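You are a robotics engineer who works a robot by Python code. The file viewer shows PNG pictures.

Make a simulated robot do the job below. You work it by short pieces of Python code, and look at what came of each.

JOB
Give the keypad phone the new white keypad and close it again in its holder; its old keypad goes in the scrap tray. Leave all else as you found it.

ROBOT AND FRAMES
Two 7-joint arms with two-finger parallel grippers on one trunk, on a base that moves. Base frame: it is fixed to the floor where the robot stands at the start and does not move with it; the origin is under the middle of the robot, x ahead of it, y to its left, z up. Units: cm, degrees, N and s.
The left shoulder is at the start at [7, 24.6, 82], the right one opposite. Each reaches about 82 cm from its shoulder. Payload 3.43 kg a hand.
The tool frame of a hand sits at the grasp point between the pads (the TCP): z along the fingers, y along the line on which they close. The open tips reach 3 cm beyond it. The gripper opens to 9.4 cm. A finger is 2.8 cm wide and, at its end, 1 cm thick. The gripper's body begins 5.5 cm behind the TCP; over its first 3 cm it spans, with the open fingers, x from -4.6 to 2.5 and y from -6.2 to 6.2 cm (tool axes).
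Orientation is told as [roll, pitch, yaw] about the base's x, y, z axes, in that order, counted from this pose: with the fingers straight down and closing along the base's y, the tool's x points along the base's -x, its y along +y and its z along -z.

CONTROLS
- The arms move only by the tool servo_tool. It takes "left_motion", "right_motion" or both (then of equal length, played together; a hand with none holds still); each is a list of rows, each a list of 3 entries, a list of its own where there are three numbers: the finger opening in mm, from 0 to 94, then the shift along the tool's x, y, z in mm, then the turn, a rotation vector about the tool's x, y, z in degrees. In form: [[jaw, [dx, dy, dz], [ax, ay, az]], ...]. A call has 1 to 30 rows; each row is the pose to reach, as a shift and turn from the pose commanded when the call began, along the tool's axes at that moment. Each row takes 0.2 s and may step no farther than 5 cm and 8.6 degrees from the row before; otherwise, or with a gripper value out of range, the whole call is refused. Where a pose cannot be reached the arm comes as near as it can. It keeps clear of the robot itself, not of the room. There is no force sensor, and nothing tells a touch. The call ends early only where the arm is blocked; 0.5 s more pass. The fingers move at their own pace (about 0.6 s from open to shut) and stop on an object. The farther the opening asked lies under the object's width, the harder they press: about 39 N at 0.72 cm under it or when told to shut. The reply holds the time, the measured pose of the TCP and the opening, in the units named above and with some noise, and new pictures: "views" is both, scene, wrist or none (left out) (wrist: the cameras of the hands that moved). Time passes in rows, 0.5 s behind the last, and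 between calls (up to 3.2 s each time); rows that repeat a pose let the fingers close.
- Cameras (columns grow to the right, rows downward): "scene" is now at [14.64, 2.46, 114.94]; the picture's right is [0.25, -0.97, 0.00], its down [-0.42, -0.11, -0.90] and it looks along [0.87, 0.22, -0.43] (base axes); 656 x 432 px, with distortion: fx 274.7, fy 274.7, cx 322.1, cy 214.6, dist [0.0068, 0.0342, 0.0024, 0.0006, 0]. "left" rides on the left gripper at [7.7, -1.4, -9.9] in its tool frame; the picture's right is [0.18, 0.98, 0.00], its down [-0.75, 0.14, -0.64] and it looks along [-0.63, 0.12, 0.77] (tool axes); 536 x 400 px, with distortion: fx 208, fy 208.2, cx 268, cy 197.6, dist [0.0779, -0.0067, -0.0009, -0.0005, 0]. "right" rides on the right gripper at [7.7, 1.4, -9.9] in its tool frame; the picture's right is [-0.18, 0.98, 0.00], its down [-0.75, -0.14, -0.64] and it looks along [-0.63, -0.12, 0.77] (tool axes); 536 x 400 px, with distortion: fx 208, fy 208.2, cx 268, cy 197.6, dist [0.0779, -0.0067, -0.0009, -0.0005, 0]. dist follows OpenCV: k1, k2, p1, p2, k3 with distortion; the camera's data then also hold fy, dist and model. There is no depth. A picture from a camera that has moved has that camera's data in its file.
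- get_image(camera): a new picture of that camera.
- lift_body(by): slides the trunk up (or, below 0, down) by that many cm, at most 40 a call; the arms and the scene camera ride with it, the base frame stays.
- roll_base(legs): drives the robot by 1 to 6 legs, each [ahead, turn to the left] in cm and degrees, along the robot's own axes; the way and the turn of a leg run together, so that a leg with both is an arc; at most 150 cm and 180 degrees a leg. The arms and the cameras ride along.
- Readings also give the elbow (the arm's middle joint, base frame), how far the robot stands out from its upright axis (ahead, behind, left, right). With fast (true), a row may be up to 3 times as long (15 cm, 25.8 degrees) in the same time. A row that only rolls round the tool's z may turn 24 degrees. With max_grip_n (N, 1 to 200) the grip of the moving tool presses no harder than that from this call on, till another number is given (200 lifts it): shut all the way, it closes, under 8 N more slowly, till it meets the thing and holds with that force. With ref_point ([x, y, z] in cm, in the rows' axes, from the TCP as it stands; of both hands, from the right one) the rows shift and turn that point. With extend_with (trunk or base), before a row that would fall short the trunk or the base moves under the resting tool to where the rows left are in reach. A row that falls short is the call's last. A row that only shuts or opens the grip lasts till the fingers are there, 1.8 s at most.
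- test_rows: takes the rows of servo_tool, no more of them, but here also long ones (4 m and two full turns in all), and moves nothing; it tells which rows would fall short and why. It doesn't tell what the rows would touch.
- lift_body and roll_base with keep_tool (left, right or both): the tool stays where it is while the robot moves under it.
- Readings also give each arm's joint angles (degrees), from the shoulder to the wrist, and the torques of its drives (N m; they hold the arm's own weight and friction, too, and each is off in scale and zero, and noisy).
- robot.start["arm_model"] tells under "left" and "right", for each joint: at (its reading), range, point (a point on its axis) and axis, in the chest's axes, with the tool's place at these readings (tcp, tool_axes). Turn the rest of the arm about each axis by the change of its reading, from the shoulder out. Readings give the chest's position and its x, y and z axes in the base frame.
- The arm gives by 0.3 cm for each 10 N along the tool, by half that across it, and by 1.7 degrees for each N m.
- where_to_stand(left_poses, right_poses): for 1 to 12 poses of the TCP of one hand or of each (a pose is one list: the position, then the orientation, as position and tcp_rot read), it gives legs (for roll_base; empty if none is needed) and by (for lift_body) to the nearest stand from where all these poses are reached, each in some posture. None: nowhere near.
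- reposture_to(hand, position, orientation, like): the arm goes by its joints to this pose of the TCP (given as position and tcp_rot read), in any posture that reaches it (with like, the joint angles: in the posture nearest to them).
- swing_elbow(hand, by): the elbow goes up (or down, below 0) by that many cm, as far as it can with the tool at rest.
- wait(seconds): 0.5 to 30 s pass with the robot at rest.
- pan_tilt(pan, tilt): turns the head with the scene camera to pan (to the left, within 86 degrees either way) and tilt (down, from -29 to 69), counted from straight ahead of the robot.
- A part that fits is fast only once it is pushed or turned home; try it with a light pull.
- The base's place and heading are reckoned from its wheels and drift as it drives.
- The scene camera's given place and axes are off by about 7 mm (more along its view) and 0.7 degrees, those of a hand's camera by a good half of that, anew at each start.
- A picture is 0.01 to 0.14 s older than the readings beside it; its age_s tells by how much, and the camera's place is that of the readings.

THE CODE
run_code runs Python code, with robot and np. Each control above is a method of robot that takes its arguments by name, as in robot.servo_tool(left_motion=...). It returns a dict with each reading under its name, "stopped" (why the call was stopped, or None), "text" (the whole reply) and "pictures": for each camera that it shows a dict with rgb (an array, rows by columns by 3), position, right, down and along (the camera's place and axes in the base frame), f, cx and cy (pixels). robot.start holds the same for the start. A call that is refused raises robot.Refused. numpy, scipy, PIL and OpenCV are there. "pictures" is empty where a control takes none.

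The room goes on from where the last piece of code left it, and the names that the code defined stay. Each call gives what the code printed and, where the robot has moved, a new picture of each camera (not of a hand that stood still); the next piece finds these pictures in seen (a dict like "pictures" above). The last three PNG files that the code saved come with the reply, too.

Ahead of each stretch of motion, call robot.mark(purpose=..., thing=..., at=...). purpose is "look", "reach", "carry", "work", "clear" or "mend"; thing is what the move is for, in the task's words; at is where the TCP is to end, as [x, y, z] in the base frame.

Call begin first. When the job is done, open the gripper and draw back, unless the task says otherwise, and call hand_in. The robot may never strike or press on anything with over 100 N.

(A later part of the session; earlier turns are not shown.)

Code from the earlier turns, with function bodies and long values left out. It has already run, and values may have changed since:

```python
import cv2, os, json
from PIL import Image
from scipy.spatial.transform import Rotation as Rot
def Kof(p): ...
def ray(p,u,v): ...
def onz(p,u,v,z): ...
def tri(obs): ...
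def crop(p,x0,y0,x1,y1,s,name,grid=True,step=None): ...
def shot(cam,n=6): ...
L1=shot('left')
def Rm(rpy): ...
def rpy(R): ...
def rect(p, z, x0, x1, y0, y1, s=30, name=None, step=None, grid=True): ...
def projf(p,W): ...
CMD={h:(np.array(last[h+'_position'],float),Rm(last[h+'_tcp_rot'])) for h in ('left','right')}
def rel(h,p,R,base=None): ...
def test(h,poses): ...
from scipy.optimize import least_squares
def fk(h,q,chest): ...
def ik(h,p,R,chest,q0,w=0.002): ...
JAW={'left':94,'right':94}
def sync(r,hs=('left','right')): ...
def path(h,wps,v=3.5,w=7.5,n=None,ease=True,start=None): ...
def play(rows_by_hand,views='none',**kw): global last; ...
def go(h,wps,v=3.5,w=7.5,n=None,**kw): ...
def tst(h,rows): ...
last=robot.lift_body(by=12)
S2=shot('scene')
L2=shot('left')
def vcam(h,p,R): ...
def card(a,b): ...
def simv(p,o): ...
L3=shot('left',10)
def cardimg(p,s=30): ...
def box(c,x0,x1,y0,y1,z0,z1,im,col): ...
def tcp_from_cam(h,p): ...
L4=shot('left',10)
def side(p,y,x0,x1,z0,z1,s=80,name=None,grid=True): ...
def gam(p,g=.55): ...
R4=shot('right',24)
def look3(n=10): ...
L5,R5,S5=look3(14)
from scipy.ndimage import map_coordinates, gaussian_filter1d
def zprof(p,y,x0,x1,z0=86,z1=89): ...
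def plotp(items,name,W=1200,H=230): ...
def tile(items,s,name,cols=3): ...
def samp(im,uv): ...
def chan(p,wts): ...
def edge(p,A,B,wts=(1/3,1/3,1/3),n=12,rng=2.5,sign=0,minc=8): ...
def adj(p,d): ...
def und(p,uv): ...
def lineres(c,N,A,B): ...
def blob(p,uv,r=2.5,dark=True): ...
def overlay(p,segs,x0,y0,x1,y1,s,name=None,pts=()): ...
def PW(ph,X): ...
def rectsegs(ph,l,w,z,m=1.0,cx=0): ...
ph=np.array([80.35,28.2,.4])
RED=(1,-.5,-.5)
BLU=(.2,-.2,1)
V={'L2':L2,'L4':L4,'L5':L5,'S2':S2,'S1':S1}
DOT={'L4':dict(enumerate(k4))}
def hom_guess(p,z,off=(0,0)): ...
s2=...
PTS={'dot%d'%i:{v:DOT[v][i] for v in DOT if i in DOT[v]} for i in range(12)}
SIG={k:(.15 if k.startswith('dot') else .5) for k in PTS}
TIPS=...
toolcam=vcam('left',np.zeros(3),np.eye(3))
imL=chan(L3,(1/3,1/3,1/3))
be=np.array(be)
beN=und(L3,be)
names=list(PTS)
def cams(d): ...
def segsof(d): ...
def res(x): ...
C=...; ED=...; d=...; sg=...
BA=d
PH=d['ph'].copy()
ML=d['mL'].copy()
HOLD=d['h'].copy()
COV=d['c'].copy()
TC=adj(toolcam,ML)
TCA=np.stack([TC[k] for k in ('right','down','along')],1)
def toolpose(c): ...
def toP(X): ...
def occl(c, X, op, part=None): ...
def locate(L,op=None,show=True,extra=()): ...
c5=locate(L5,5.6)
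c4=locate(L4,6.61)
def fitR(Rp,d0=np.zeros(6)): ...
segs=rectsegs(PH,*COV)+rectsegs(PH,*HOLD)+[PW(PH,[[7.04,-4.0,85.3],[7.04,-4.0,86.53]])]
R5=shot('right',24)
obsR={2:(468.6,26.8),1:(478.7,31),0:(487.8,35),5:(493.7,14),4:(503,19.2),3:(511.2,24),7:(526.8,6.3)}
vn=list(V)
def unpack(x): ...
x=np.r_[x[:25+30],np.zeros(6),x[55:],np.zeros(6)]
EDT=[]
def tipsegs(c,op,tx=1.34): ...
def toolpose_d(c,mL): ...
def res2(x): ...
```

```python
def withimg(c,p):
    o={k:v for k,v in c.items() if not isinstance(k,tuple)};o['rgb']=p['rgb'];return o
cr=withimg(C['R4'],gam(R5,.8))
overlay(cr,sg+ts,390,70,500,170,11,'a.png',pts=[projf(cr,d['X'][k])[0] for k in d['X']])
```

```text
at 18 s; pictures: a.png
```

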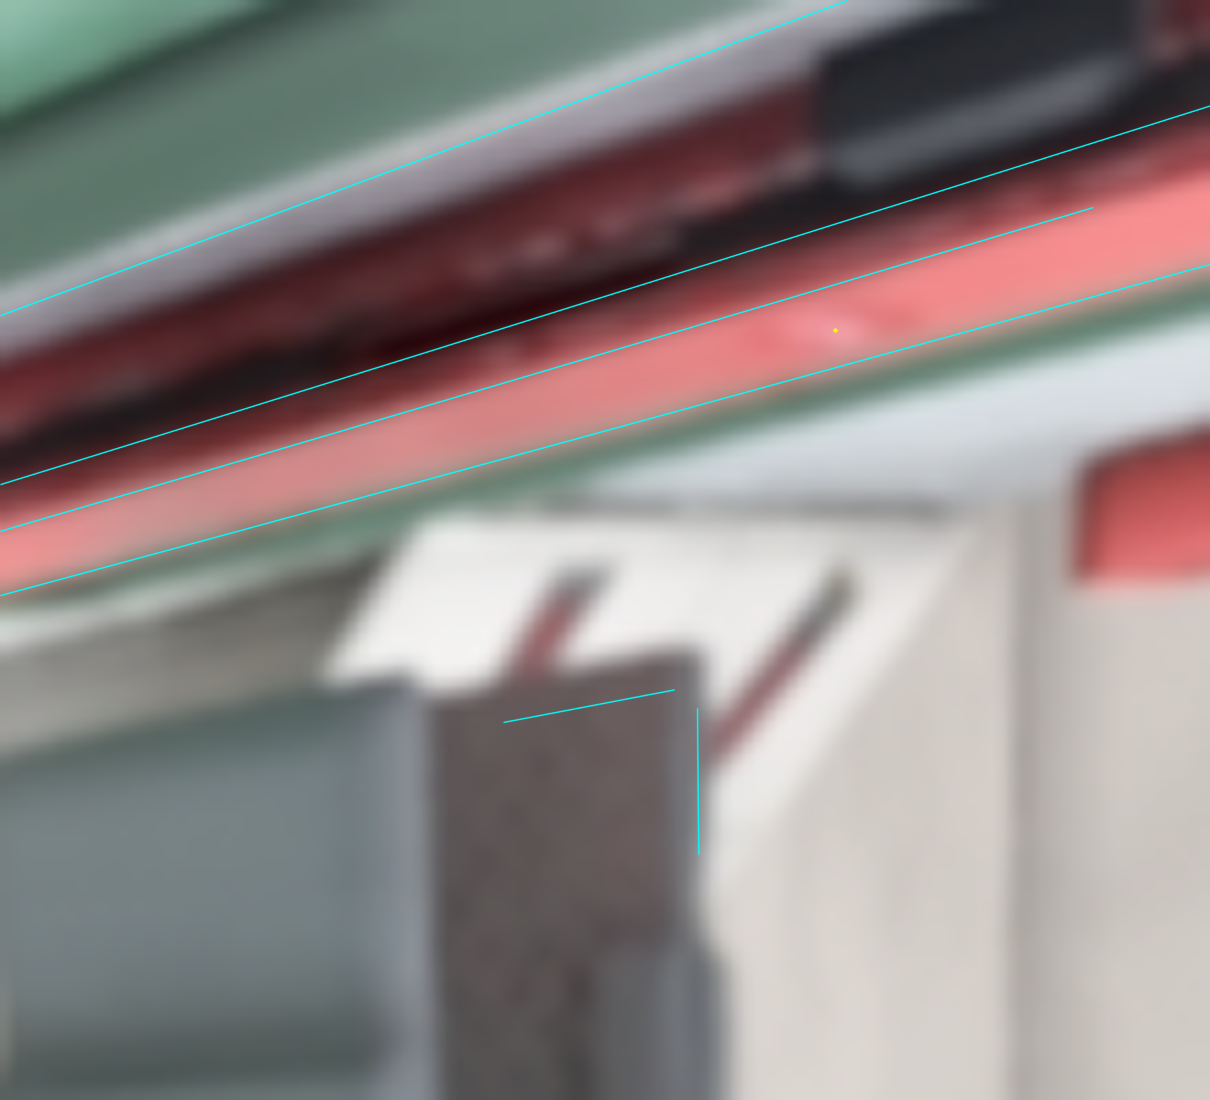

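```python
for it in range(3):
    ts=tipsegs((C['L5'],d['mL']),5.6);cr=withimg(C['R4'],R5)
    EDT=[(0,und(R5,edge(cr,*ts[0],n=4,rng=5)))]
    sg=segsof(d)
    for i,w in ((1,RED),(4,BLU)):
        A,B=sg[i]
        if i==4: A=A*.9+B*.1
        ED[('R4',i)]=und(R4,edge(C['R4'],A,B,w,n=10,rng=2.5))
    s=least_squares(res2,x,loss='linear' if it<2 else 'soft_l1');x=s.x;d=unpack(x);C=cams(d)
    print(it,round(s.cost,1),len(s.fun),{k:d[k] for k in ('mL','mR','ph','c','h','tip')})
    p,R=toolpose_d(C['L5'],d['mL']);print('  tip over cover',(p+R@[0,0,d['tip'][1]])[2]-d['c'][2],p)
sg=segsof(d);ts=tipsegs((C['L5'],d['mL']),5.6)
for k,N in ED.items():
    if k[0]=='R4': q=lineres(C[k[0]],N,*sg[k[1]]);print(k,len(N),q.mean().round(2),q.std().round(2))
print([(i,lineres(C['R4'],N,*ts[i])) for i,N in EDT],d['v'])
tc=adj(toolcam,d['mL']);tx,tz,ex=d['tip']
for o,a,b,c,e in TIPS:
    print([ (projf(tc,X)[0]-q).round(2).tolist() for q,X in ((a,[tx,-o/2-ex,tz]),(b,[tx,o/2+ex,tz]),(c,[-tx,-o/2-ex,tz]),(e,[-tx,o/2+ex,tz])) if q is not None])
print(tc['position'])
```

```text
0 62.8 516 {'mL': array([ 0.07,  0.33, -0.37, -0.  ,  0.08, -0.14]), 'mR': array([ 0.45,  0.26,  0.5 ,  0.15,  0.22, -0.41]), 'ph': array([80.53, 28.35,  0.64]), 'c': array([ 5.63,  2.42, 88.34]), 'h': array([ 7.  ,  4.21, 86.88]), 'tip': array([1.36, 2.93, 0.07])}
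  tip over cover 2.067426607413836 [80.52 28.25 93.33]
1 123.6 518 {'mL': array([ 0.07,  0.37, -0.47,  0.01,  0.08, -0.15]), 'mR': array([ 0.58,  0.37,  0.5 , -0.07,  0.27, -0.71]), 'ph': array([80.47, 28.34,  0.64]), 'c': array([ 5.62,  2.41, 88.48]), 'h': array([ 6.99,  4.2 , 87.  ]), 'tip': array([1.37, 2.9 , 0.09])}
  tip over cover 1.9605374326554994 [80.52 28.26 93.34]
2 47.4 519 {'mL': array([ 0.07,  0.34, -0.44, -0.  ,  0.09, -0.15]), 'mR': array([ 0.57,  0.36,  0.48, -0.01,  0.24, -0.94]), 'ph': array([80.51, 28.34,  0.65]), 'c': array([ 5.64,  2.42, 88.37]), 'h': array([ 7.01,  4.22, 86.91]), 'tip': array([1.37, 2.93, 0.09])}
  tip over cover 2.028361204776431 [80.52 28.24 93.33]
('R4', 1) 10 -0.21 0.08
('R4', 4) 10 0.21 0.15
[(0, array([-0.06, -0.22,  3.95,  0.17]))] {'L2': array([-0.03,  0.01,  0.02,  0.01,  0.03, -0.02]), 'L4': array([ 0.04,  0.02, -0.02, -0.01,  0.02,  0.06]), 'L5': array([-0.01, -0.04,  0.01,  0.02, -0.05, -0.06]), 'S2': array([-0.03,  0.01, -0.01, -0.  , -0.03,  0.04]), 'S1': array([ 0.03, -0.01,  0.01,  0.01,  0.03, -0.05]), 'R4': array([ 0.01,  0.01,  0.01, -0.  ,  0.01, -0.02])}
[[0.24, -0.12], [-0.49, -0.08], [0.09, -0.35], [-0.51, 0.26]]
[[-0.09, 0.02], [0.06, -0.04], [-0.41, 0.14]]
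[[-0.02, 0.17], [0.29, -0.02]]
[  7.73  -1.33 -10.46]
at 18 s; pictures: none, as the robot has not moved
```

```python
N=EDT[0][1];EDT=[(0,N[np.abs(lineres(C['R4'],N,*ts[0]))<1])]
s=least_squares(res2,x,loss='soft_l1');x=s.x;d=unpack(x);C=cams(d)
print(round(s.cost,1),{k:d[k] for k in ('mL','mR','mS','ph','c','h','tip')})
p,R=toolpose_d(C['L5'],d['mL']);print('  tip over cover',(p+R@[0,0,d['tip'][1]])[2]-d['c'][2],p)
BA=d;PH=d['ph'].copy();ML=d['mL'].copy();MS=d['mS'].copy();HOLD=d['h'].copy();COV=d['c'].copy();TZ=d['tip'][1]
TC=adj(toolcam,ML);TC['position']=TC['position']+[0,0,3-TZ]   # tool frame defined with the tips at z=3
TCA=np.stack([TC[k] for k in ('right','down','along')],1)
CR=C['R4'];CS=C['S2']
c5=locate(L5,5.6)
def sideP(p,y,x0=-7,x1=7.5,z0=86.2,z1=90.2,s=90,name=None,g=.6,lines=()):
    c=withimg(CR,p)
    xs=x0+(np.arange(int((x1-x0)*s))+.5)/s; zs=z1-(np.arange(int((z1-z0)*s))+.5)/s
    X,Zz=np.meshgrid(xs,zs)
    uv=projf(c,PW(PH,np.stack([X.ravel(),np.full(X.size,y),Zz.ravel()],1))).reshape(X.shape+(2,)).astype(np.float32)
    im=cv2.remap((255*(p['rgb']/255.)**g).astype(np.uint8),uv[...,0],uv[...,1],cv2.INTER_CUBIC)
    for z in np.arange(np.ceil(z0*2)/2,z1,.5):
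        Yp=int((z1-z)*s); cv2.line(im,(0,Yp),(10,Yp),(255,255,0),1); cv2.putText(im,'%g'%z,(12,Yp+4),0,0.4,(255,255,0),1)
    for xx in np.arange(np.ceil(x0),x1,1):
        Xp=int((xx-x0)*s); cv2.line(im,(Xp,0),(Xp,10),(255,255,0),1); cv2.putText(im,'%g'%xx,(Xp-8,22),0,0.4,(255,255,0),1)
    for z in lines:
        Yp=int((z1-z)*s)
        for Xp in range(0,im.shape[1],24): cv2.line(im,(Xp,Yp),(Xp+5,Yp),(0,255,255),1)
    if name: Image.fromarray(im).save(name)
    return im
def zprofP(p,y,x0,x1,z0=86.4,z1=89.4):
    c=withimg(CR,p);zs=np.arange(z0,z1,.01); xs=np.linspace(x0,x1,60); X,Zz=np.meshgrid(xs,zs)
    uv=projf(c,PW(PH,np.stack([X.ravel(),np.full(X.size,y),Zz.ravel()],1)))
    return zs,np.stack([map_coordinates(p['rgb'][...,k].astype(float),[uv[:,1],uv[:,0]],order=3,mode='nearest').reshape(X.shape).mean(1) for k in range(3)],1)
def topP(c,z,x0=-7.5,x1=7.5,y0=-4.5,y1=4.5,s=70,name=None,g=1,frame=None,lines=()):
    xs=x1-(np.arange(int((x1-x0)*s))+.5)/s; ys=y1-(np.arange(int((y1-y0)*s))+.5)/s
    Y,X=np.meshgrid(ys,xs)
    W=np.stack([X.ravel(),Y.ravel(),np.full(X.size,z)],1)
    uv=projf(c,PW(PH,W) if frame is None else frame(W)).reshape(X.shape+(2,)).astype(np.float32)
    im=cv2.remap((255*(c['rgb']/255.)**g).astype(np.uint8),uv[...,0],uv[...,1],cv2.INTER_CUBIC)
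    for xx in np.arange(np.ceil(x0),x1,1):
        Yp=int((x1-xx)*s); cv2.line(im,(0,Yp),(10,Yp),(255,255,0),1); cv2.putText(im,'%g'%xx,(12,Yp+4),0,0.4,(255,255,0),1)
    for y in np.arange(np.ceil(y0),y1,1):
        Xp=int((y1-y)*s); cv2.line(im,(Xp,0),(Xp,10),(255,255,0),1); cv2.putText(im,'%g'%y,(Xp-8,22),0,0.4,(255,255,0),1)
    for (xa,ya),(xb,yb) in lines: cv2.line(im,(int((y1-ya)*s),int((x1-xa)*s)),(int((y1-yb)*s),int((x1-xb)*s)),(0,255,255),1)
    if name: Image.fromarray(im).save(name)
    return im
sideP(R5,-2.42,z1=91.5,name='a.png')
plotp([(str(xx),*zprofP(R4,-2.42,*xx)) for xx in [(-3.0,-2.5),(-2,-.8),(0,3)]],'b.png')
topP(c5,COV[2],name='c.png')
```

```text
34.9 {'mL': array([ 0.07,  0.34, -0.43, -0.  ,  0.09, -0.15]), 'mR': array([ 0.56,  0.35,  0.48,  0.  ,  0.24, -0.93]), 'mS': array([-0.01,  0.21, -0.42,  0.16, -0.03, -0.12]), 'ph': array([80.51, 28.34,  0.65]), 'c': array([ 5.64,  2.42, 88.35]), 'h': array([ 7.01,  4.22, 86.89]), 'tip': array([1.36, 2.94, 0.09])}
  tip over cover 2.039185264815842 [80.52 28.24 93.33]
located: tcp(phone frame) [0.017, -0.103, 93.374] tipz 90.374 tip xy [0.001, -0.1] rpy [0.05 0.3  0.13] | n 40 med 0.04 corr [-0.02 -0.05  0.03  0.01 -0.04  0.01]
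at 18 s; pictures: a.png, b.png, c.png
```

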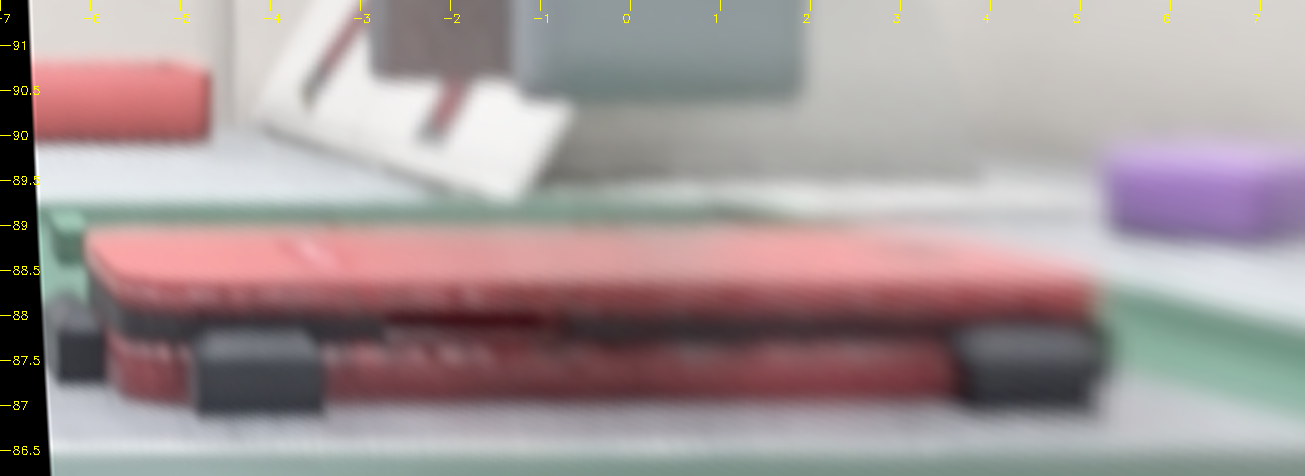

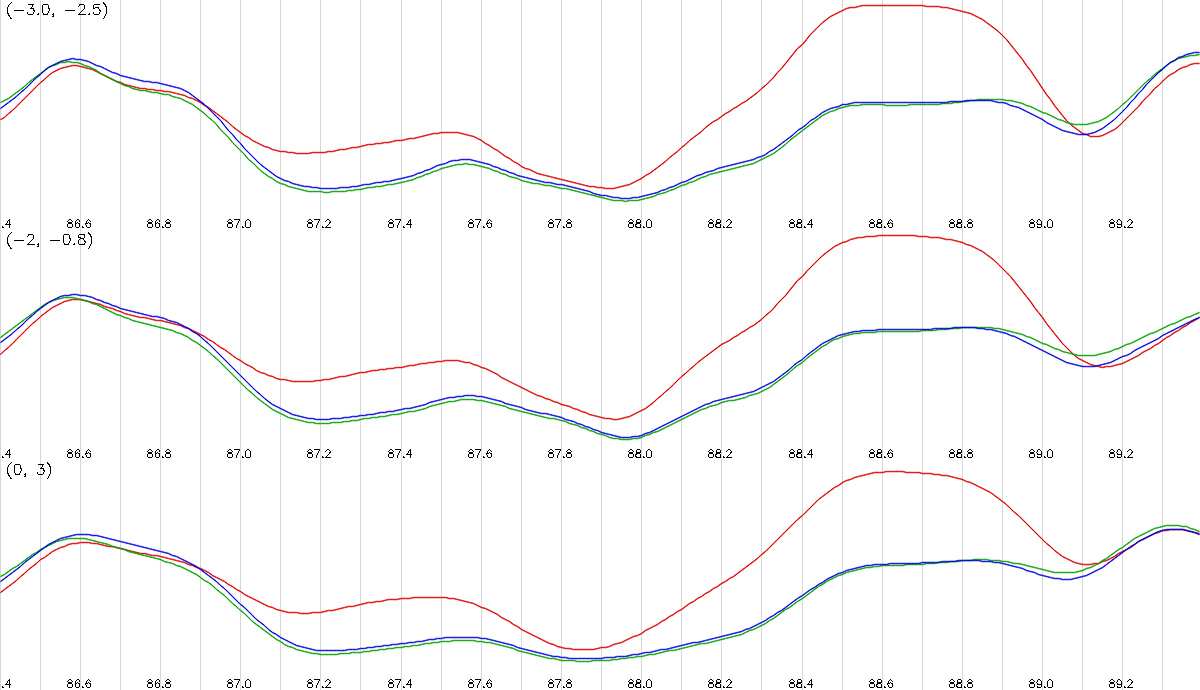

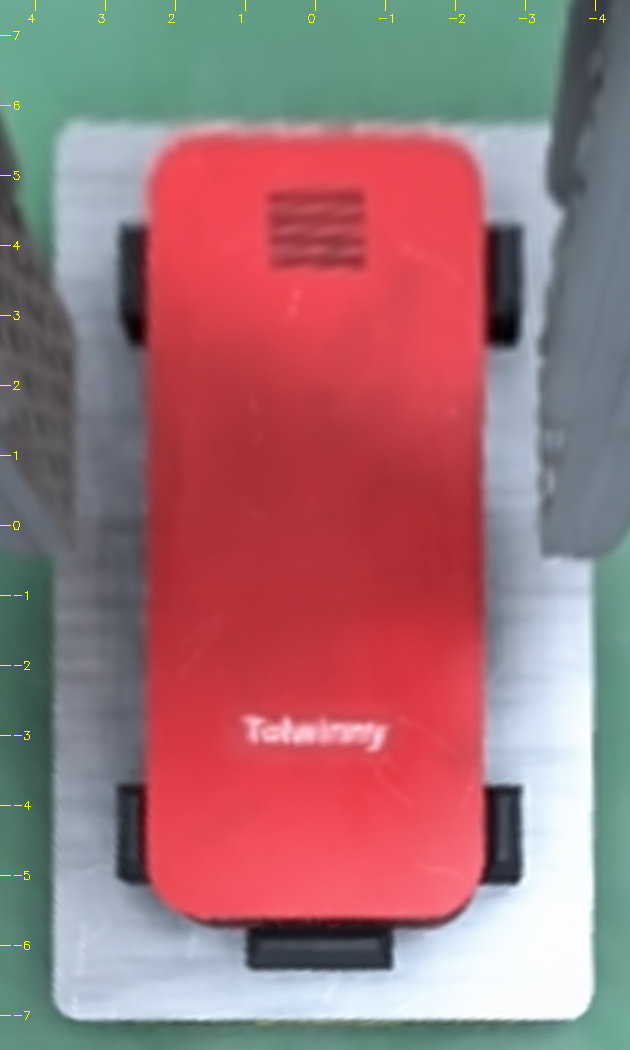

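```python
OFF={'p':np.zeros(3),'R':np.eye(3)}
def setoff(c):
    p,R=c['tool'];OFF['p']=CMD['left'][0]-p;OFF['R']=CMD['left'][1]@R.T
def T(x,y,tipz,yaw=0,roll=0,pitch=0,jaw=None):
    """waypoint for the left fingertips' middle, in the phone frame"""
    R=Rm([roll,pitch,PH[2]+yaw]);p=PW(PH,[x,y,tipz])-R@[0,0,3]
    return (p+OFF['p'],OFF['R']@R,jaw)
def see(n=10,nr=14,scene=False):
    L=shot('left',n);c=locate(L);R=shot('right',nr) if nr else None
    return c,R
setoff(c5);print(OFF['p'],Rot.from_matrix(OFF['R']).as_rotvec(degrees=True))
robot.mark(purpose="reach",thing="back cover of the keypad phone",at=[80.5,28.35,91.1])
go('left',[T(0,0,88.13)],v=1.0,n=3)
c6,R6=see()
sideP(R6,-2.42,name='a.png',lines=(88.09,88.39))
topP(c6,COV[2],name='b.png')
plotp([(str(xx),zprofP(R4,-2.42,*xx)[0],[zprofP(R6,-2.42,*xx)[1],zprofP(R4,-2.42,*xx)[1]]) for xx in [(-2.7,-1.6),(-.7,1.5)]],'c.png')
```

```text
[-0.08  0.11 -0.17] [-0.05 -0.3   0.27]
left t 18.6 pos [80.49, 28.39, 91.07] rot [0.0, -0.4, 0.7] open 5.6 | cmd [80.43 28.45 90.96] [-0.05 -0.3   0.92]
located: tcp(phone frame) [0.018, 0.109, 91.229] tipz 88.229 tip xy [0.03, 0.111] rpy [ 0.03 -0.23  0.7 ] | n 36 med 0.06 corr [-0.18 -0.12 -0.04  0.06 -0.07  0.04]
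at 19 s; pictures: scene, left, a.png, b.png, c.png
```

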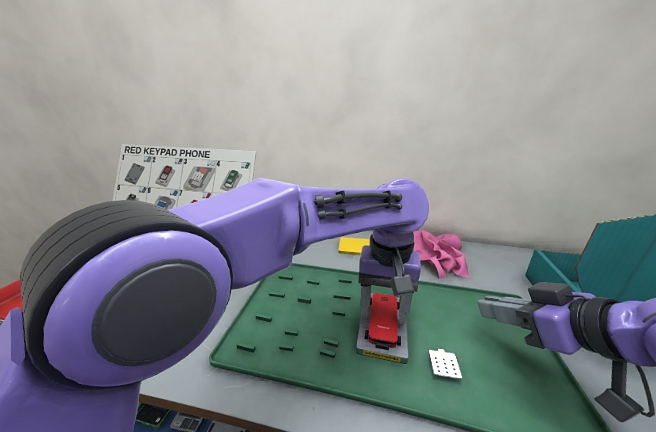

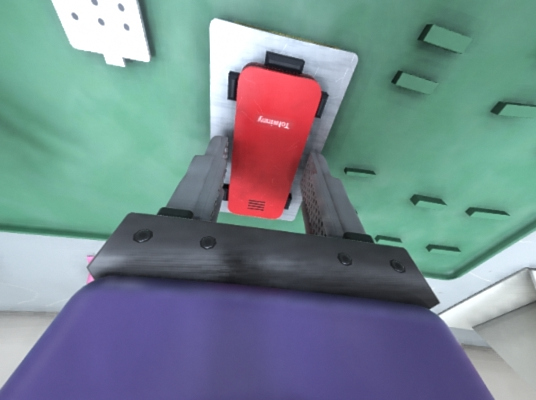

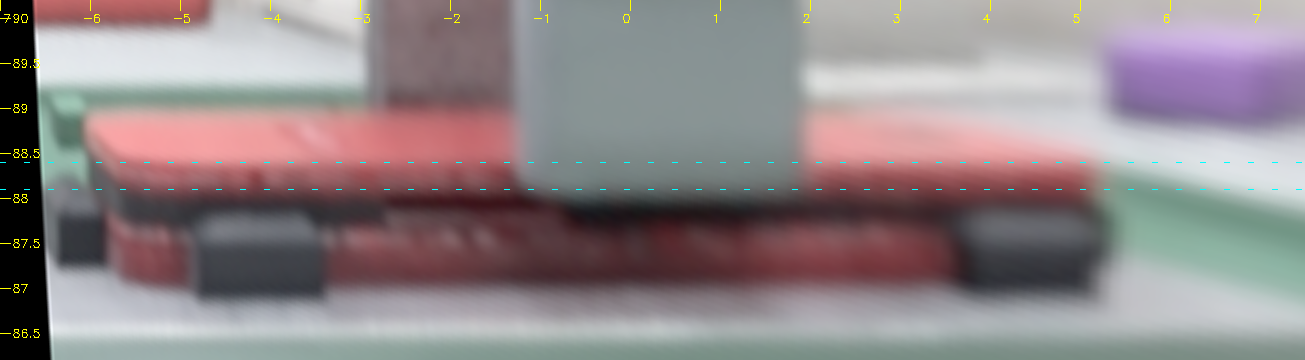

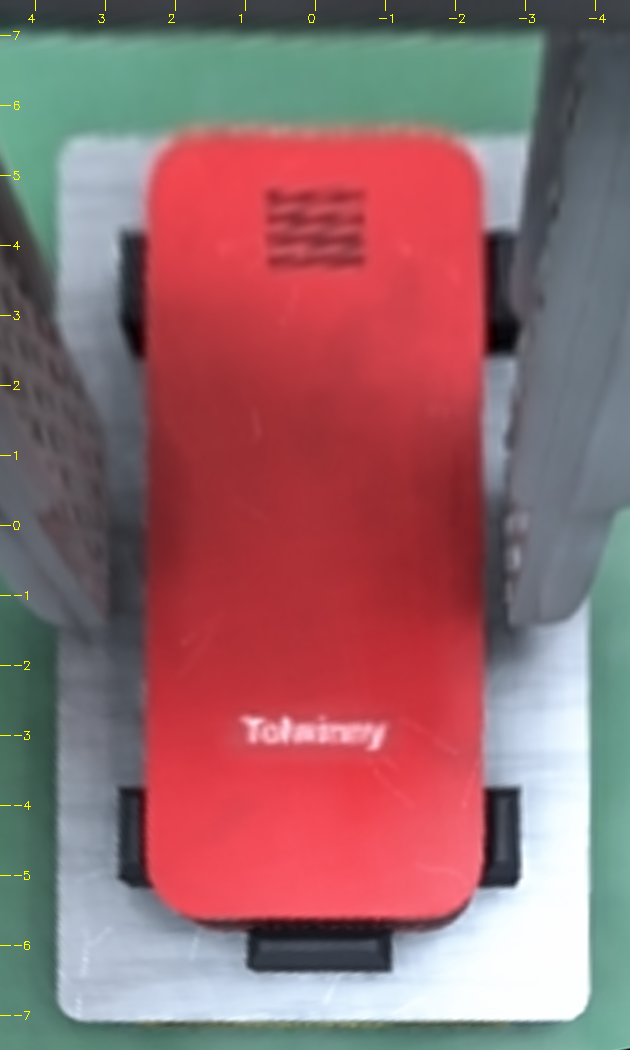

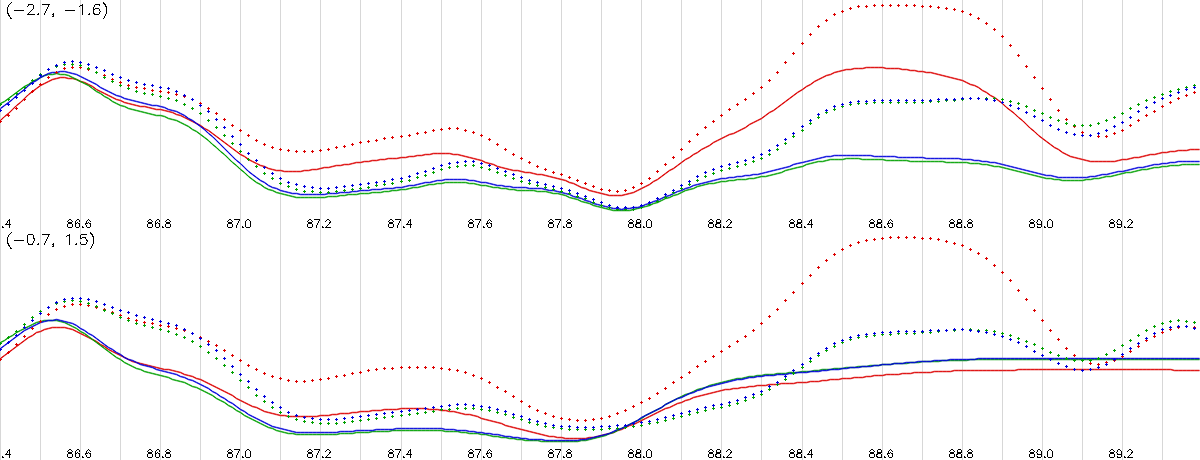

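```python
setoff(c6)
w=T(0,0,88.12)
def row(w,j=None): return (np.array(w[0]),w[1],j if j is not None else (w[2] if w[2] is not None else JAW['left']))
play({'left':[row(w,56),row(w,0)]},max_grip_n=18)
print(last['text'])
c7,R7=see()
sideP(R7,-2.42,name='a.png',lines=(88.09,88.39))
topP(c7,COV[2],name='b.png')
plotp([(str(xx),zprofP(R4,-2.42,*xx)[0],[zprofP(R7,-2.42,*xx)[1],zprofP(R6,-2.42,*xx)[1]]) for xx in [(-2.7,-1.6),(-.7,1.5)]],'c.png')
```

```text
left t 19.7 pos [80.46, 28.27, 90.88] rot [0.1, -0.3, 0.7] open 4.72 | cmd [80.41 28.34 90.85] [-0.08 -0.07  0.87]
t: 19.7
left_position: [80.46, 28.27, 90.88]
left_tcp_rot: [0.1, -0.3, 0.7]
left_opening: 4.72
left_joint angles: [145.9, -12.7, 26.1, 69.2, 21.1, -89.1, 57.2]
left_joint torques: [15.89, 6.56, 0.52, -8.48, -0.16, 0.04, 0.05]
left_elbow: [51.4, 44.68, 115.55]
right_position: [82.31, 9.65, 92.59]
right_tcp_rot: [-0.6, -58.0, 42.6]
right_opening: 1.0
right_joint angles: [114.4, 70.0, 77.8, 116.8, -72.3, -44.3, 18.2]
right_joint torques: [16.31, -4.64, 11.33, -2.32, -0.08, 0.5, -0.03]
right_elbow: [45.28, -23.16, 98.54]
left joints allow a turn about the tool's z of: [300.0, -20.0]
trunk travel left (down, up): [-52.0, 32.0]
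robot x, y, heading: [26.69, 27.96, -0.5]
stands out: [59.7, 27.2, 31.1, 57.9]
chest position: [26.71, 27.81, 93.91]
chest axes: [[1.0, -0.0064, -0.0003], [0.0064, 1.0, 0.0002], [0.0003, -0.0002, 1.0]]
head pan, tilt: [14.3, 25.8]
located: tcp(phone frame) [-0.008, -0.049, 91.092] tipz 88.092 tip xy [0.005, -0.043] rpy [ 0.11 -0.24  0.64] | n 34 med 0.04 corr [ 0.06  0.03  0.07 -0.02  0.    0.05]
at 20 s; pictures: scene, left, a.png, b.png, c.png
```

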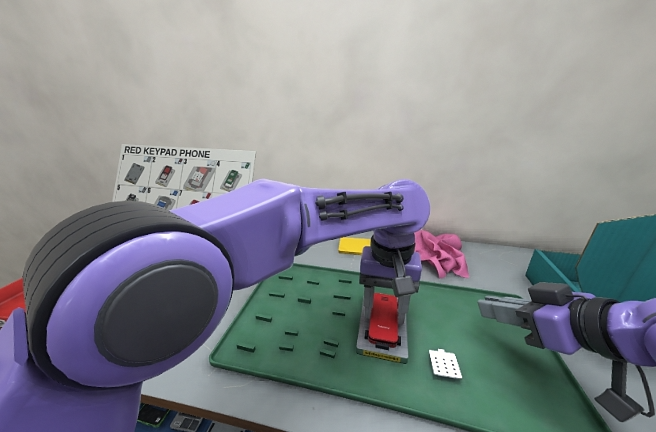

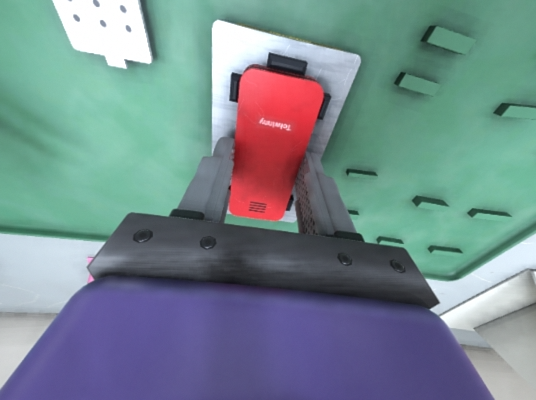

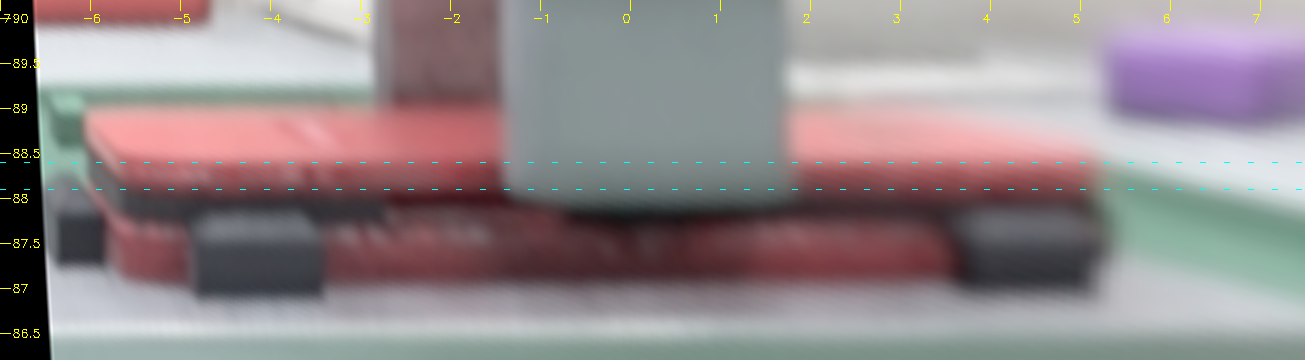

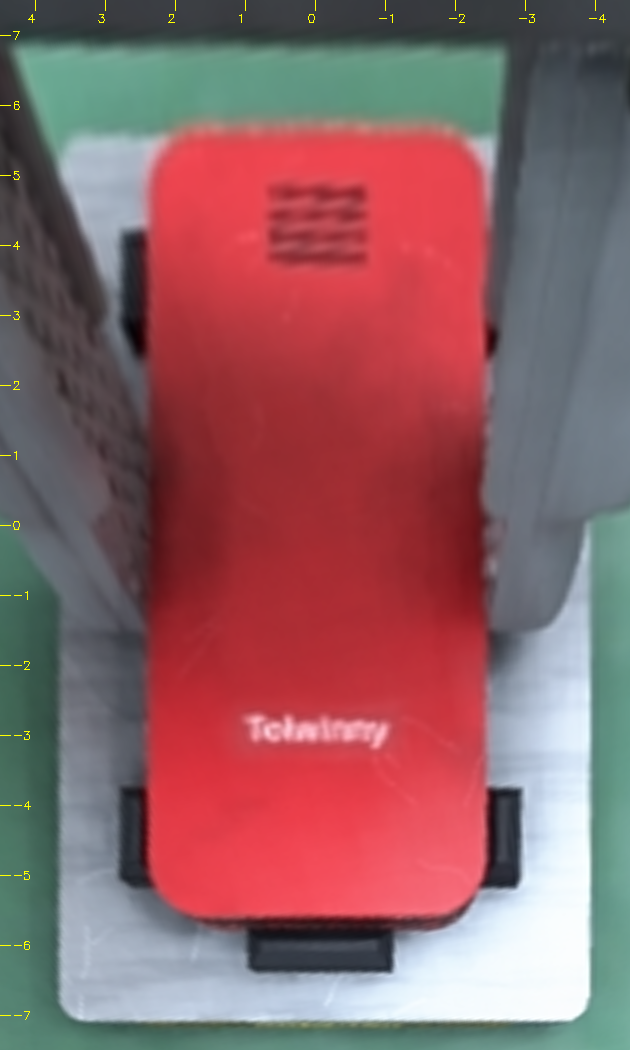

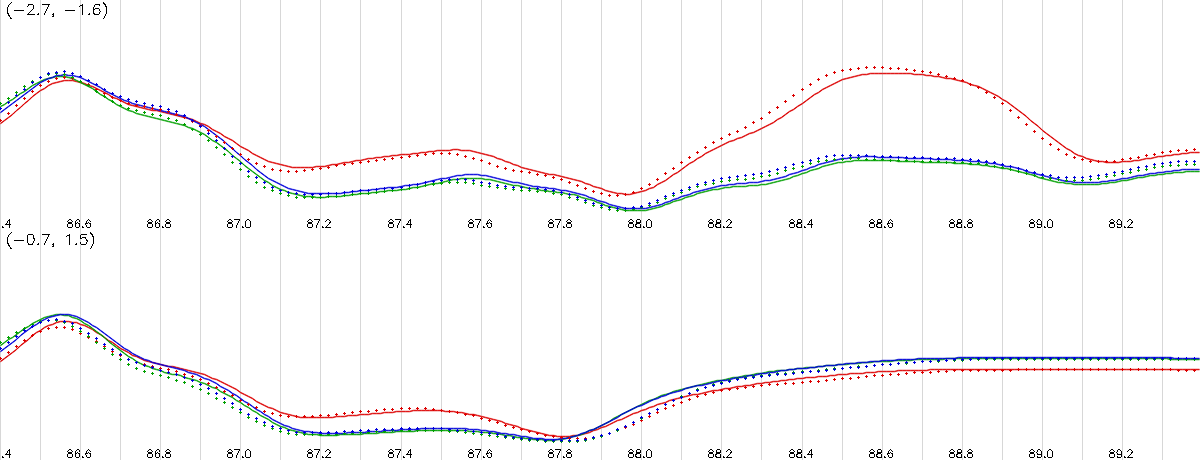

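```python
GRIP={'cover':c7}
setoff(c7)
robot.mark(purpose="work",thing="back cover of the keypad phone",at=[80.5,28.35,92.1])
go('left',[T(0,0,89.1)],n=4,ease=False) if False else play({'left':path('left',[T(0,0,89.1)],n=4,ease=False)})
print(last['left_joint torques'])
c8,R8=see()
sideP(R8,-2.42,name='a.png',lines=(88.09,88.39))
topP(c8,COV[2]+1,name='b.png')
```

```text
left t 21.0 pos [80.47, 28.35, 92.06] rot [-0.1, 0.3, 0.8] open 4.72 | cmd [80.42 28.39 91.85] [-0.19  0.17  0.87]
[15.62, 7.04, 0.66, -8.62, 0.0, -0.1, 0.07]
located: tcp(phone frame) [0.083, 0.04, 92.128] tipz 89.128 tip xy [0.067, 0.04] rpy [0.01 0.3  0.66] | n 36 med 0.04 corr [ 0.02  0.02  0.01  0.01 -0.01  0.03]
at 21 s; pictures: scene, left, a.png, b.png
```

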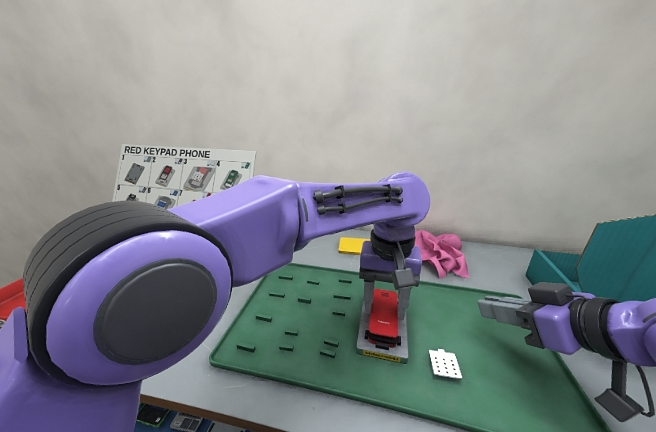

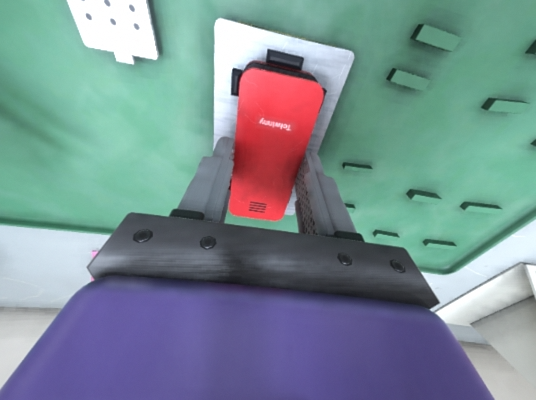

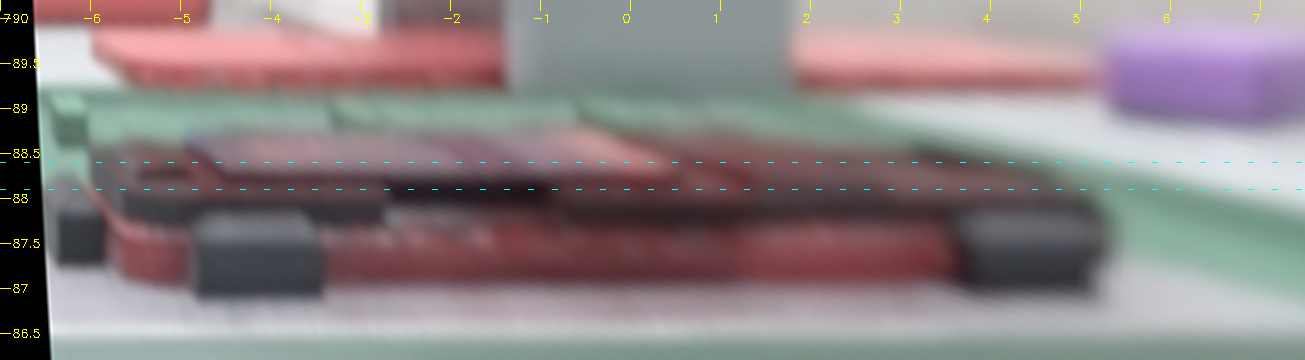

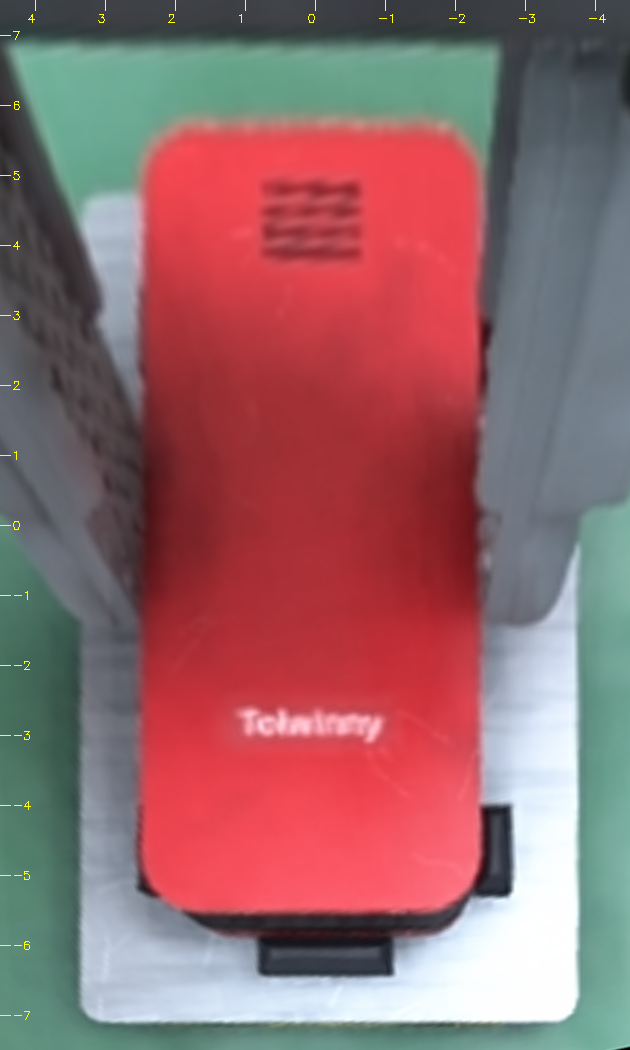

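```python
c4=locate(L4,6.61);c2=adj(adj(L2,ML),BA['v']['L2']);c1=adj(L1,ML)
print({k:BA['X'][k].tolist() for k in('dot0','dot2','dot9','dot11')})
crop(c4,270,50,510,220,5,'a.png')
crop(c2,65,15,225,180,7,'b.png')
crop(c5,330,10,536,250,5,'c.png')
```

```text
located: tcp(phone frame) [-3.574, 1.552, 102.149] tipz 99.149 tip xy [-3.572, 1.563] rpy [ 0.21 -0.02 -0.19] | n 52 med 0.05 corr [ 0.04  0.02 -0.03 -0.01  0.02  0.03]
{'dot0': [74.99527661993454, 19.75958874453591, 86.72869407997483], 'dot2': [75.18421064686423, 17.40334879941978, 86.7570697102833], 'dot9': [72.79466608437512, 19.586500642120956, 86.74695002311555], 'dot11': [72.9908971332664, 17.21663194880211, 86.75263652476215]}
at 21 s; pictures: a.png, b.png, c.png
```

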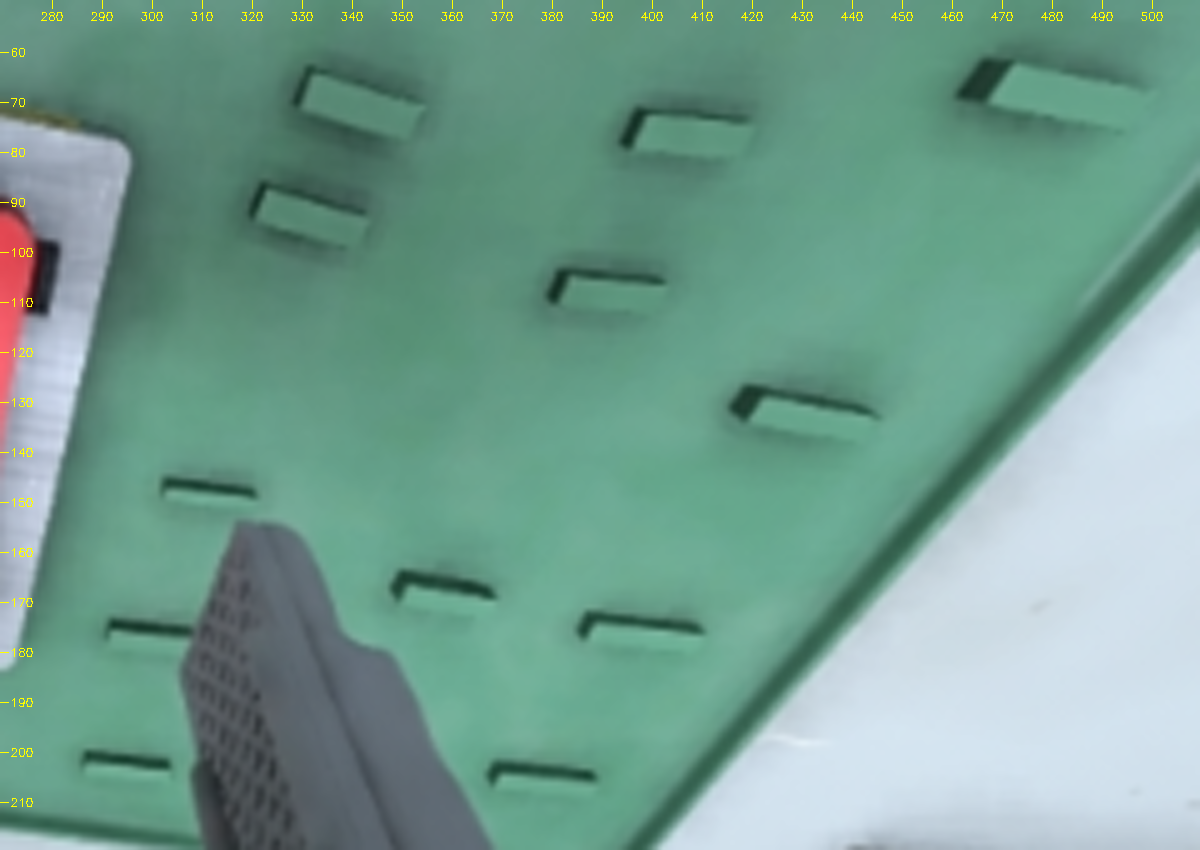

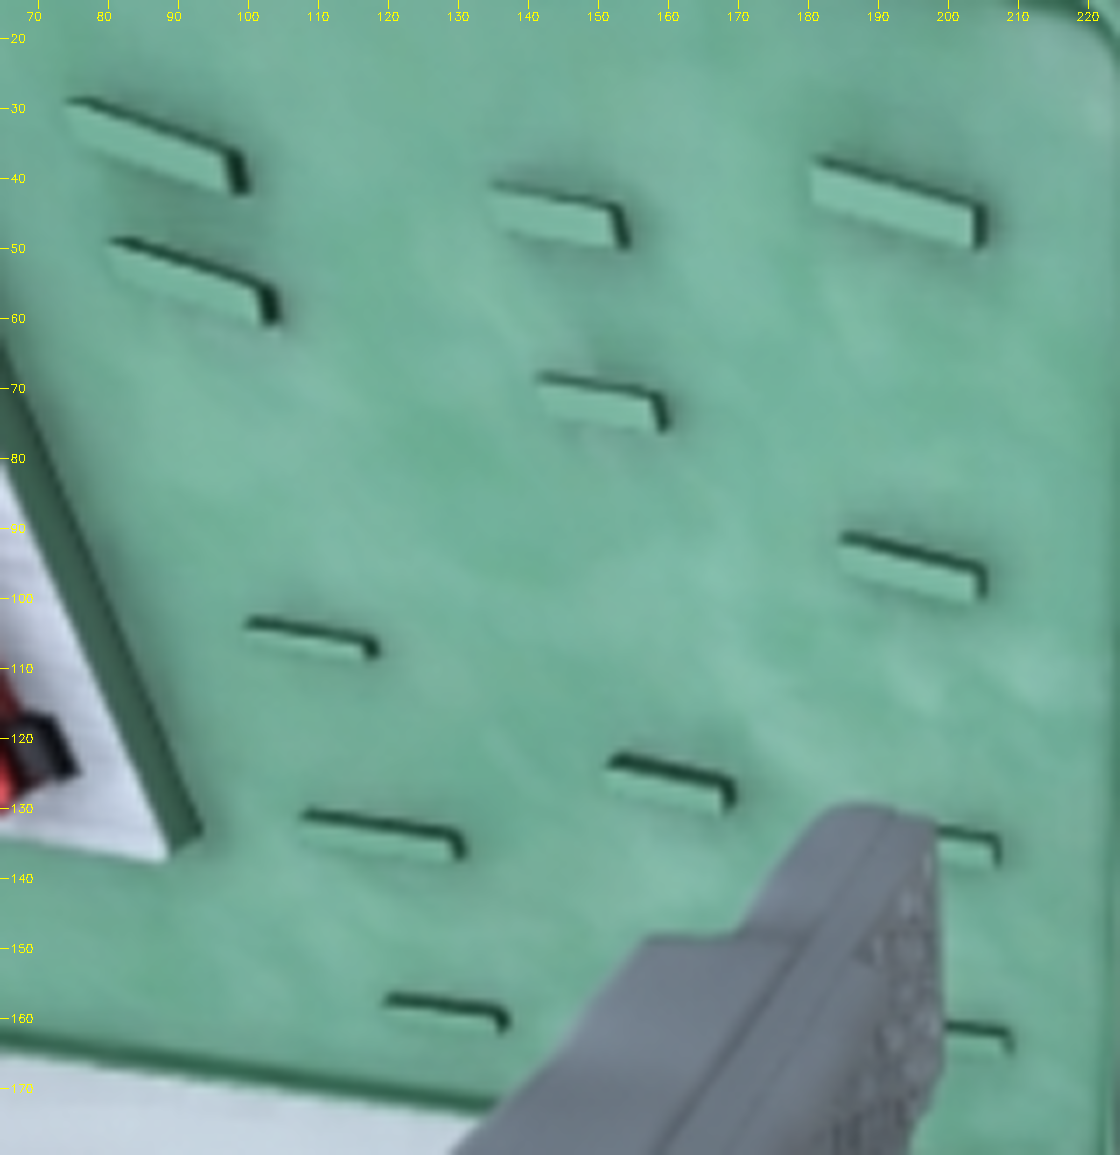

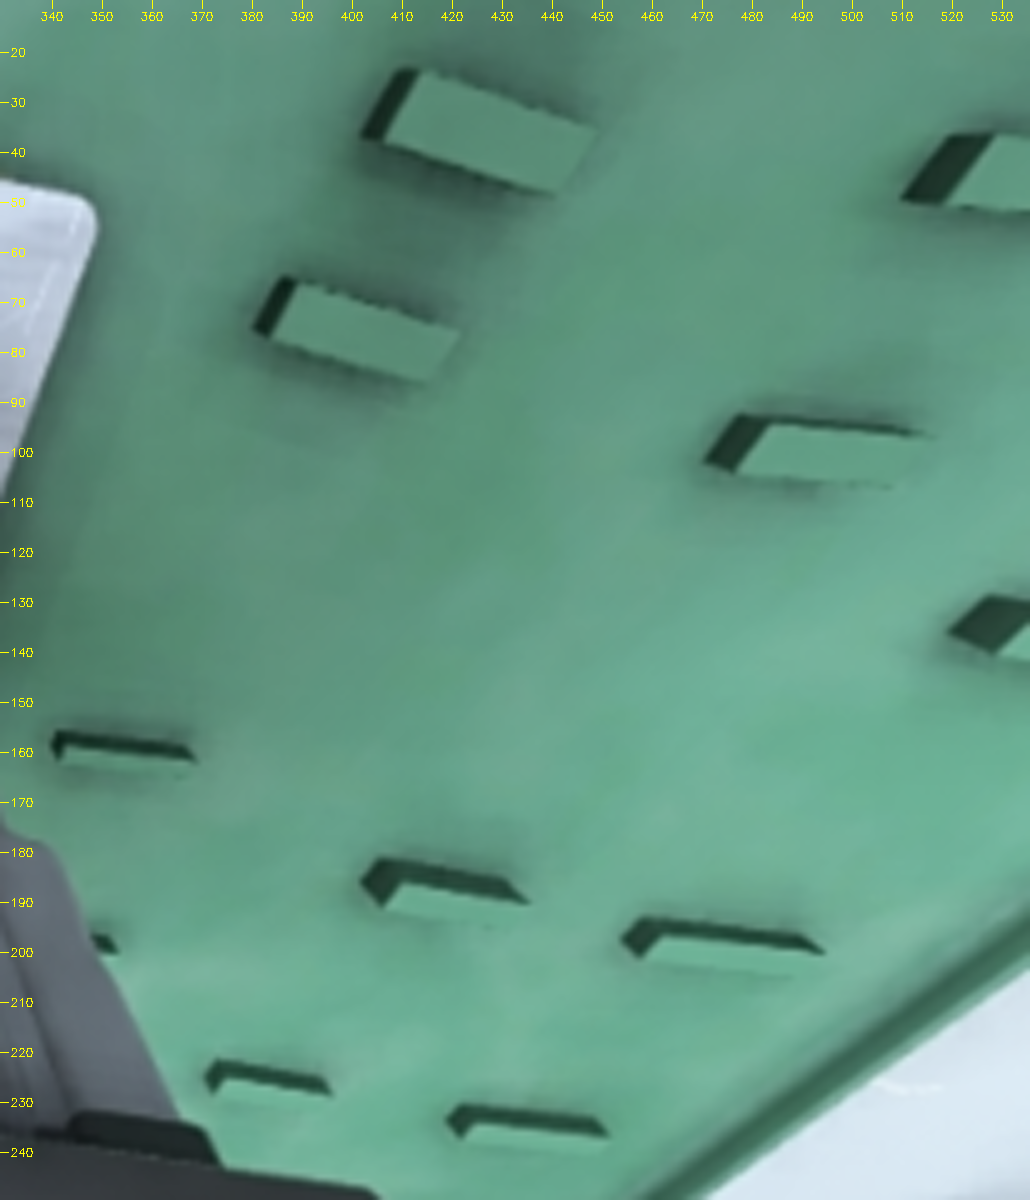

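```python
from scipy.ndimage import gaussian_filter, median_filter
def dark(c):
    if 'dk' not in c:
        g=c['rgb'][...,1].astype(np.float32);bg=cv2.morphologyEx(cv2.GaussianBlur(g,(0,0),.8),cv2.MORPH_CLOSE,np.ones((11,11),np.uint8));c['dk']=gaussian_filter(1-g/bg,.6)
    return c['dk']
def softpoly(q,U,sig):
    a=np.sum(q[:,0]*np.roll(q[:,1],-1)-q[:,1]*np.roll(q[:,0],-1));q=q if a>0 else q[::-1]
    from scipy.special import ndtr
    D=[]
    for i in range(4):
        e=q[(i+1)%4]-q[i];n=np.array([-e[1],e[0]])/(np.linalg.norm(e)+1e-9);D.append(ndtr((U-q[i])@n/sig))
    return np.clip(D[0]+D[2]-1,0,1)*np.clip(D[1]+D[3]-1,0,1)
def ribfaces(b,zm):
    cx,cy,yw,L_,t,h=b;a=np.radians(yw);ex=np.array([np.cos(a),np.sin(a),0]);ey=np.array([-np.sin(a),np.cos(a),0]);o=np.array([cx,cy,zm]);up=np.array([0,0,h]);F=[]
    for n,dn,m,dm in ((ex,t/2,ey,L_/2),(-ex,t/2,ey,L_/2),(ey,L_/2,ex,t/2),(-ey,L_/2,ex,t/2)):
        A=o+n*dn-m*dm;B=o+n*dn+m*dm;F.append((n,np.array([A,B,B+up,A+up])))
    return F
RV=[c4,c5,c7,c2,c1];ops=[6.61,5.6,4.72,9.38,9.38]
def fitrib(b0,zm=None):
    W=[]
    for c,op in zip(RV,ops):
        pts=np.concatenate([f for _,f in ribfaces(b0,85.6)]);q=projf(c,pts)
        if q.min()<6 or q[:,0].max()>530 or any(occl(c,X,op) for X in pts[::3]): continue
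        x0,y0=np.floor(q.min(0)-6).astype(int).clip(0);x1,y1=np.ceil(q.max(0)+6).astype(int);x1=min(x1,535)
        U=np.stack(np.meshgrid(np.arange(x0,x1),np.arange(y0,y1)),-1).reshape(-1,2).astype(float);W.append((c,U,dark(c)[y0:y1,x0:x1].ravel()))
    def f(b,sig):
        r=[]
        for c,U,Dk in W:
            M=sum(softpoly(projf(c,F),U,sig) for n,F in ribfaces(b[:6],zm or b[6]) if n@(c['position']-F[0])>0)
            r.append(M*.66+.03-Dk)
        return np.concatenate(r+[[(b[4]-.8)*2,(b[6]-85.6)*.2]])
    b=np.r_[b0,85.6]
    for sig in (2,1): b=least_squares(f,b,args=(sig,),diff_step=None,x_scale=[1,1,10,1,1,1,1]).x
    return b,len(W),np.std(f(b,1))
rb={'A1':(70,51.3,3.2),'A2':(76.5,51.2,3.2),'B1':(82.7,51.2,3.2),'B2':(88.5,51.3,3.2),'C1':(71.5,44.8,2.4),'C2':(74.6,45,2.4),'D1':(82.7,45,2.7),'D2':(88.6,44.8,2.7),'E1':(72,37.7,2.4),'E2':(74.2,37.6,2.4),'F1':(80.9,37.6,2.5),'F2':(85.5,37.8,3.4),'F3':(90.5,37.9,2.8)}
RIB={}
for k,(a,b_,l) in rb.items():
    RIB[k],n,e=fitrib([a,b_,0,l,.8,.6]);print(k,RIB[k],'top %.2f'%(RIB[k][5]+RIB[k][6]),n,round(e,3))
```

```text
A1 [69.87 51.26 -1.76  3.14  0.74  0.91 85.36] top 86.27 3 0.058
A2 [76.66 51.04 -0.89  3.1   0.77  0.82 85.47] top 86.29 2 0.043
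B1 [ 83.36  50.66 -85.32   0.69   2.76   0.56  85.75] top 86.30 3 0.079
B2 [90.23 52.46  3.52  3.45  0.74 -0.56 85.36] top 84.80 1 0.028
C1 [71.56 44.44  3.95  2.27  0.75  0.7  85.25] top 85.95 3 0.047
C2 [74.71 44.68  4.41  2.39  0.72  0.63 85.47] top 86.10 4 0.044
D1 [83.11 44.62 -0.91  2.65  0.71  0.79 85.63] top 86.42 3 0.039
D2 [88.6 44.8  0.   2.7  0.8  0.6 85.6] top 86.20 0 0.0
E1 [ 72.54  36.75 -80.39  -0.04   0.08  -7.11  88.11] top 81.00 4 0.113
E2 [74.3  36.98 -1.34  2.6   0.84  0.66 85.56] top 86.22 4 0.067
F1 [81.39 37.02  2.97  2.49  0.45  0.6  85.4 ] top 86.00 4 0.039
F2 [86.49 36.99  2.49  3.56  0.74  0.63 85.05] top 85.67 2 0.029
F3 [90.5 37.9  0.   2.8  0.8  0.6 85.6] top 86.20 0 0.0
at 21 s; pictures: none, as the robot has not moved
```

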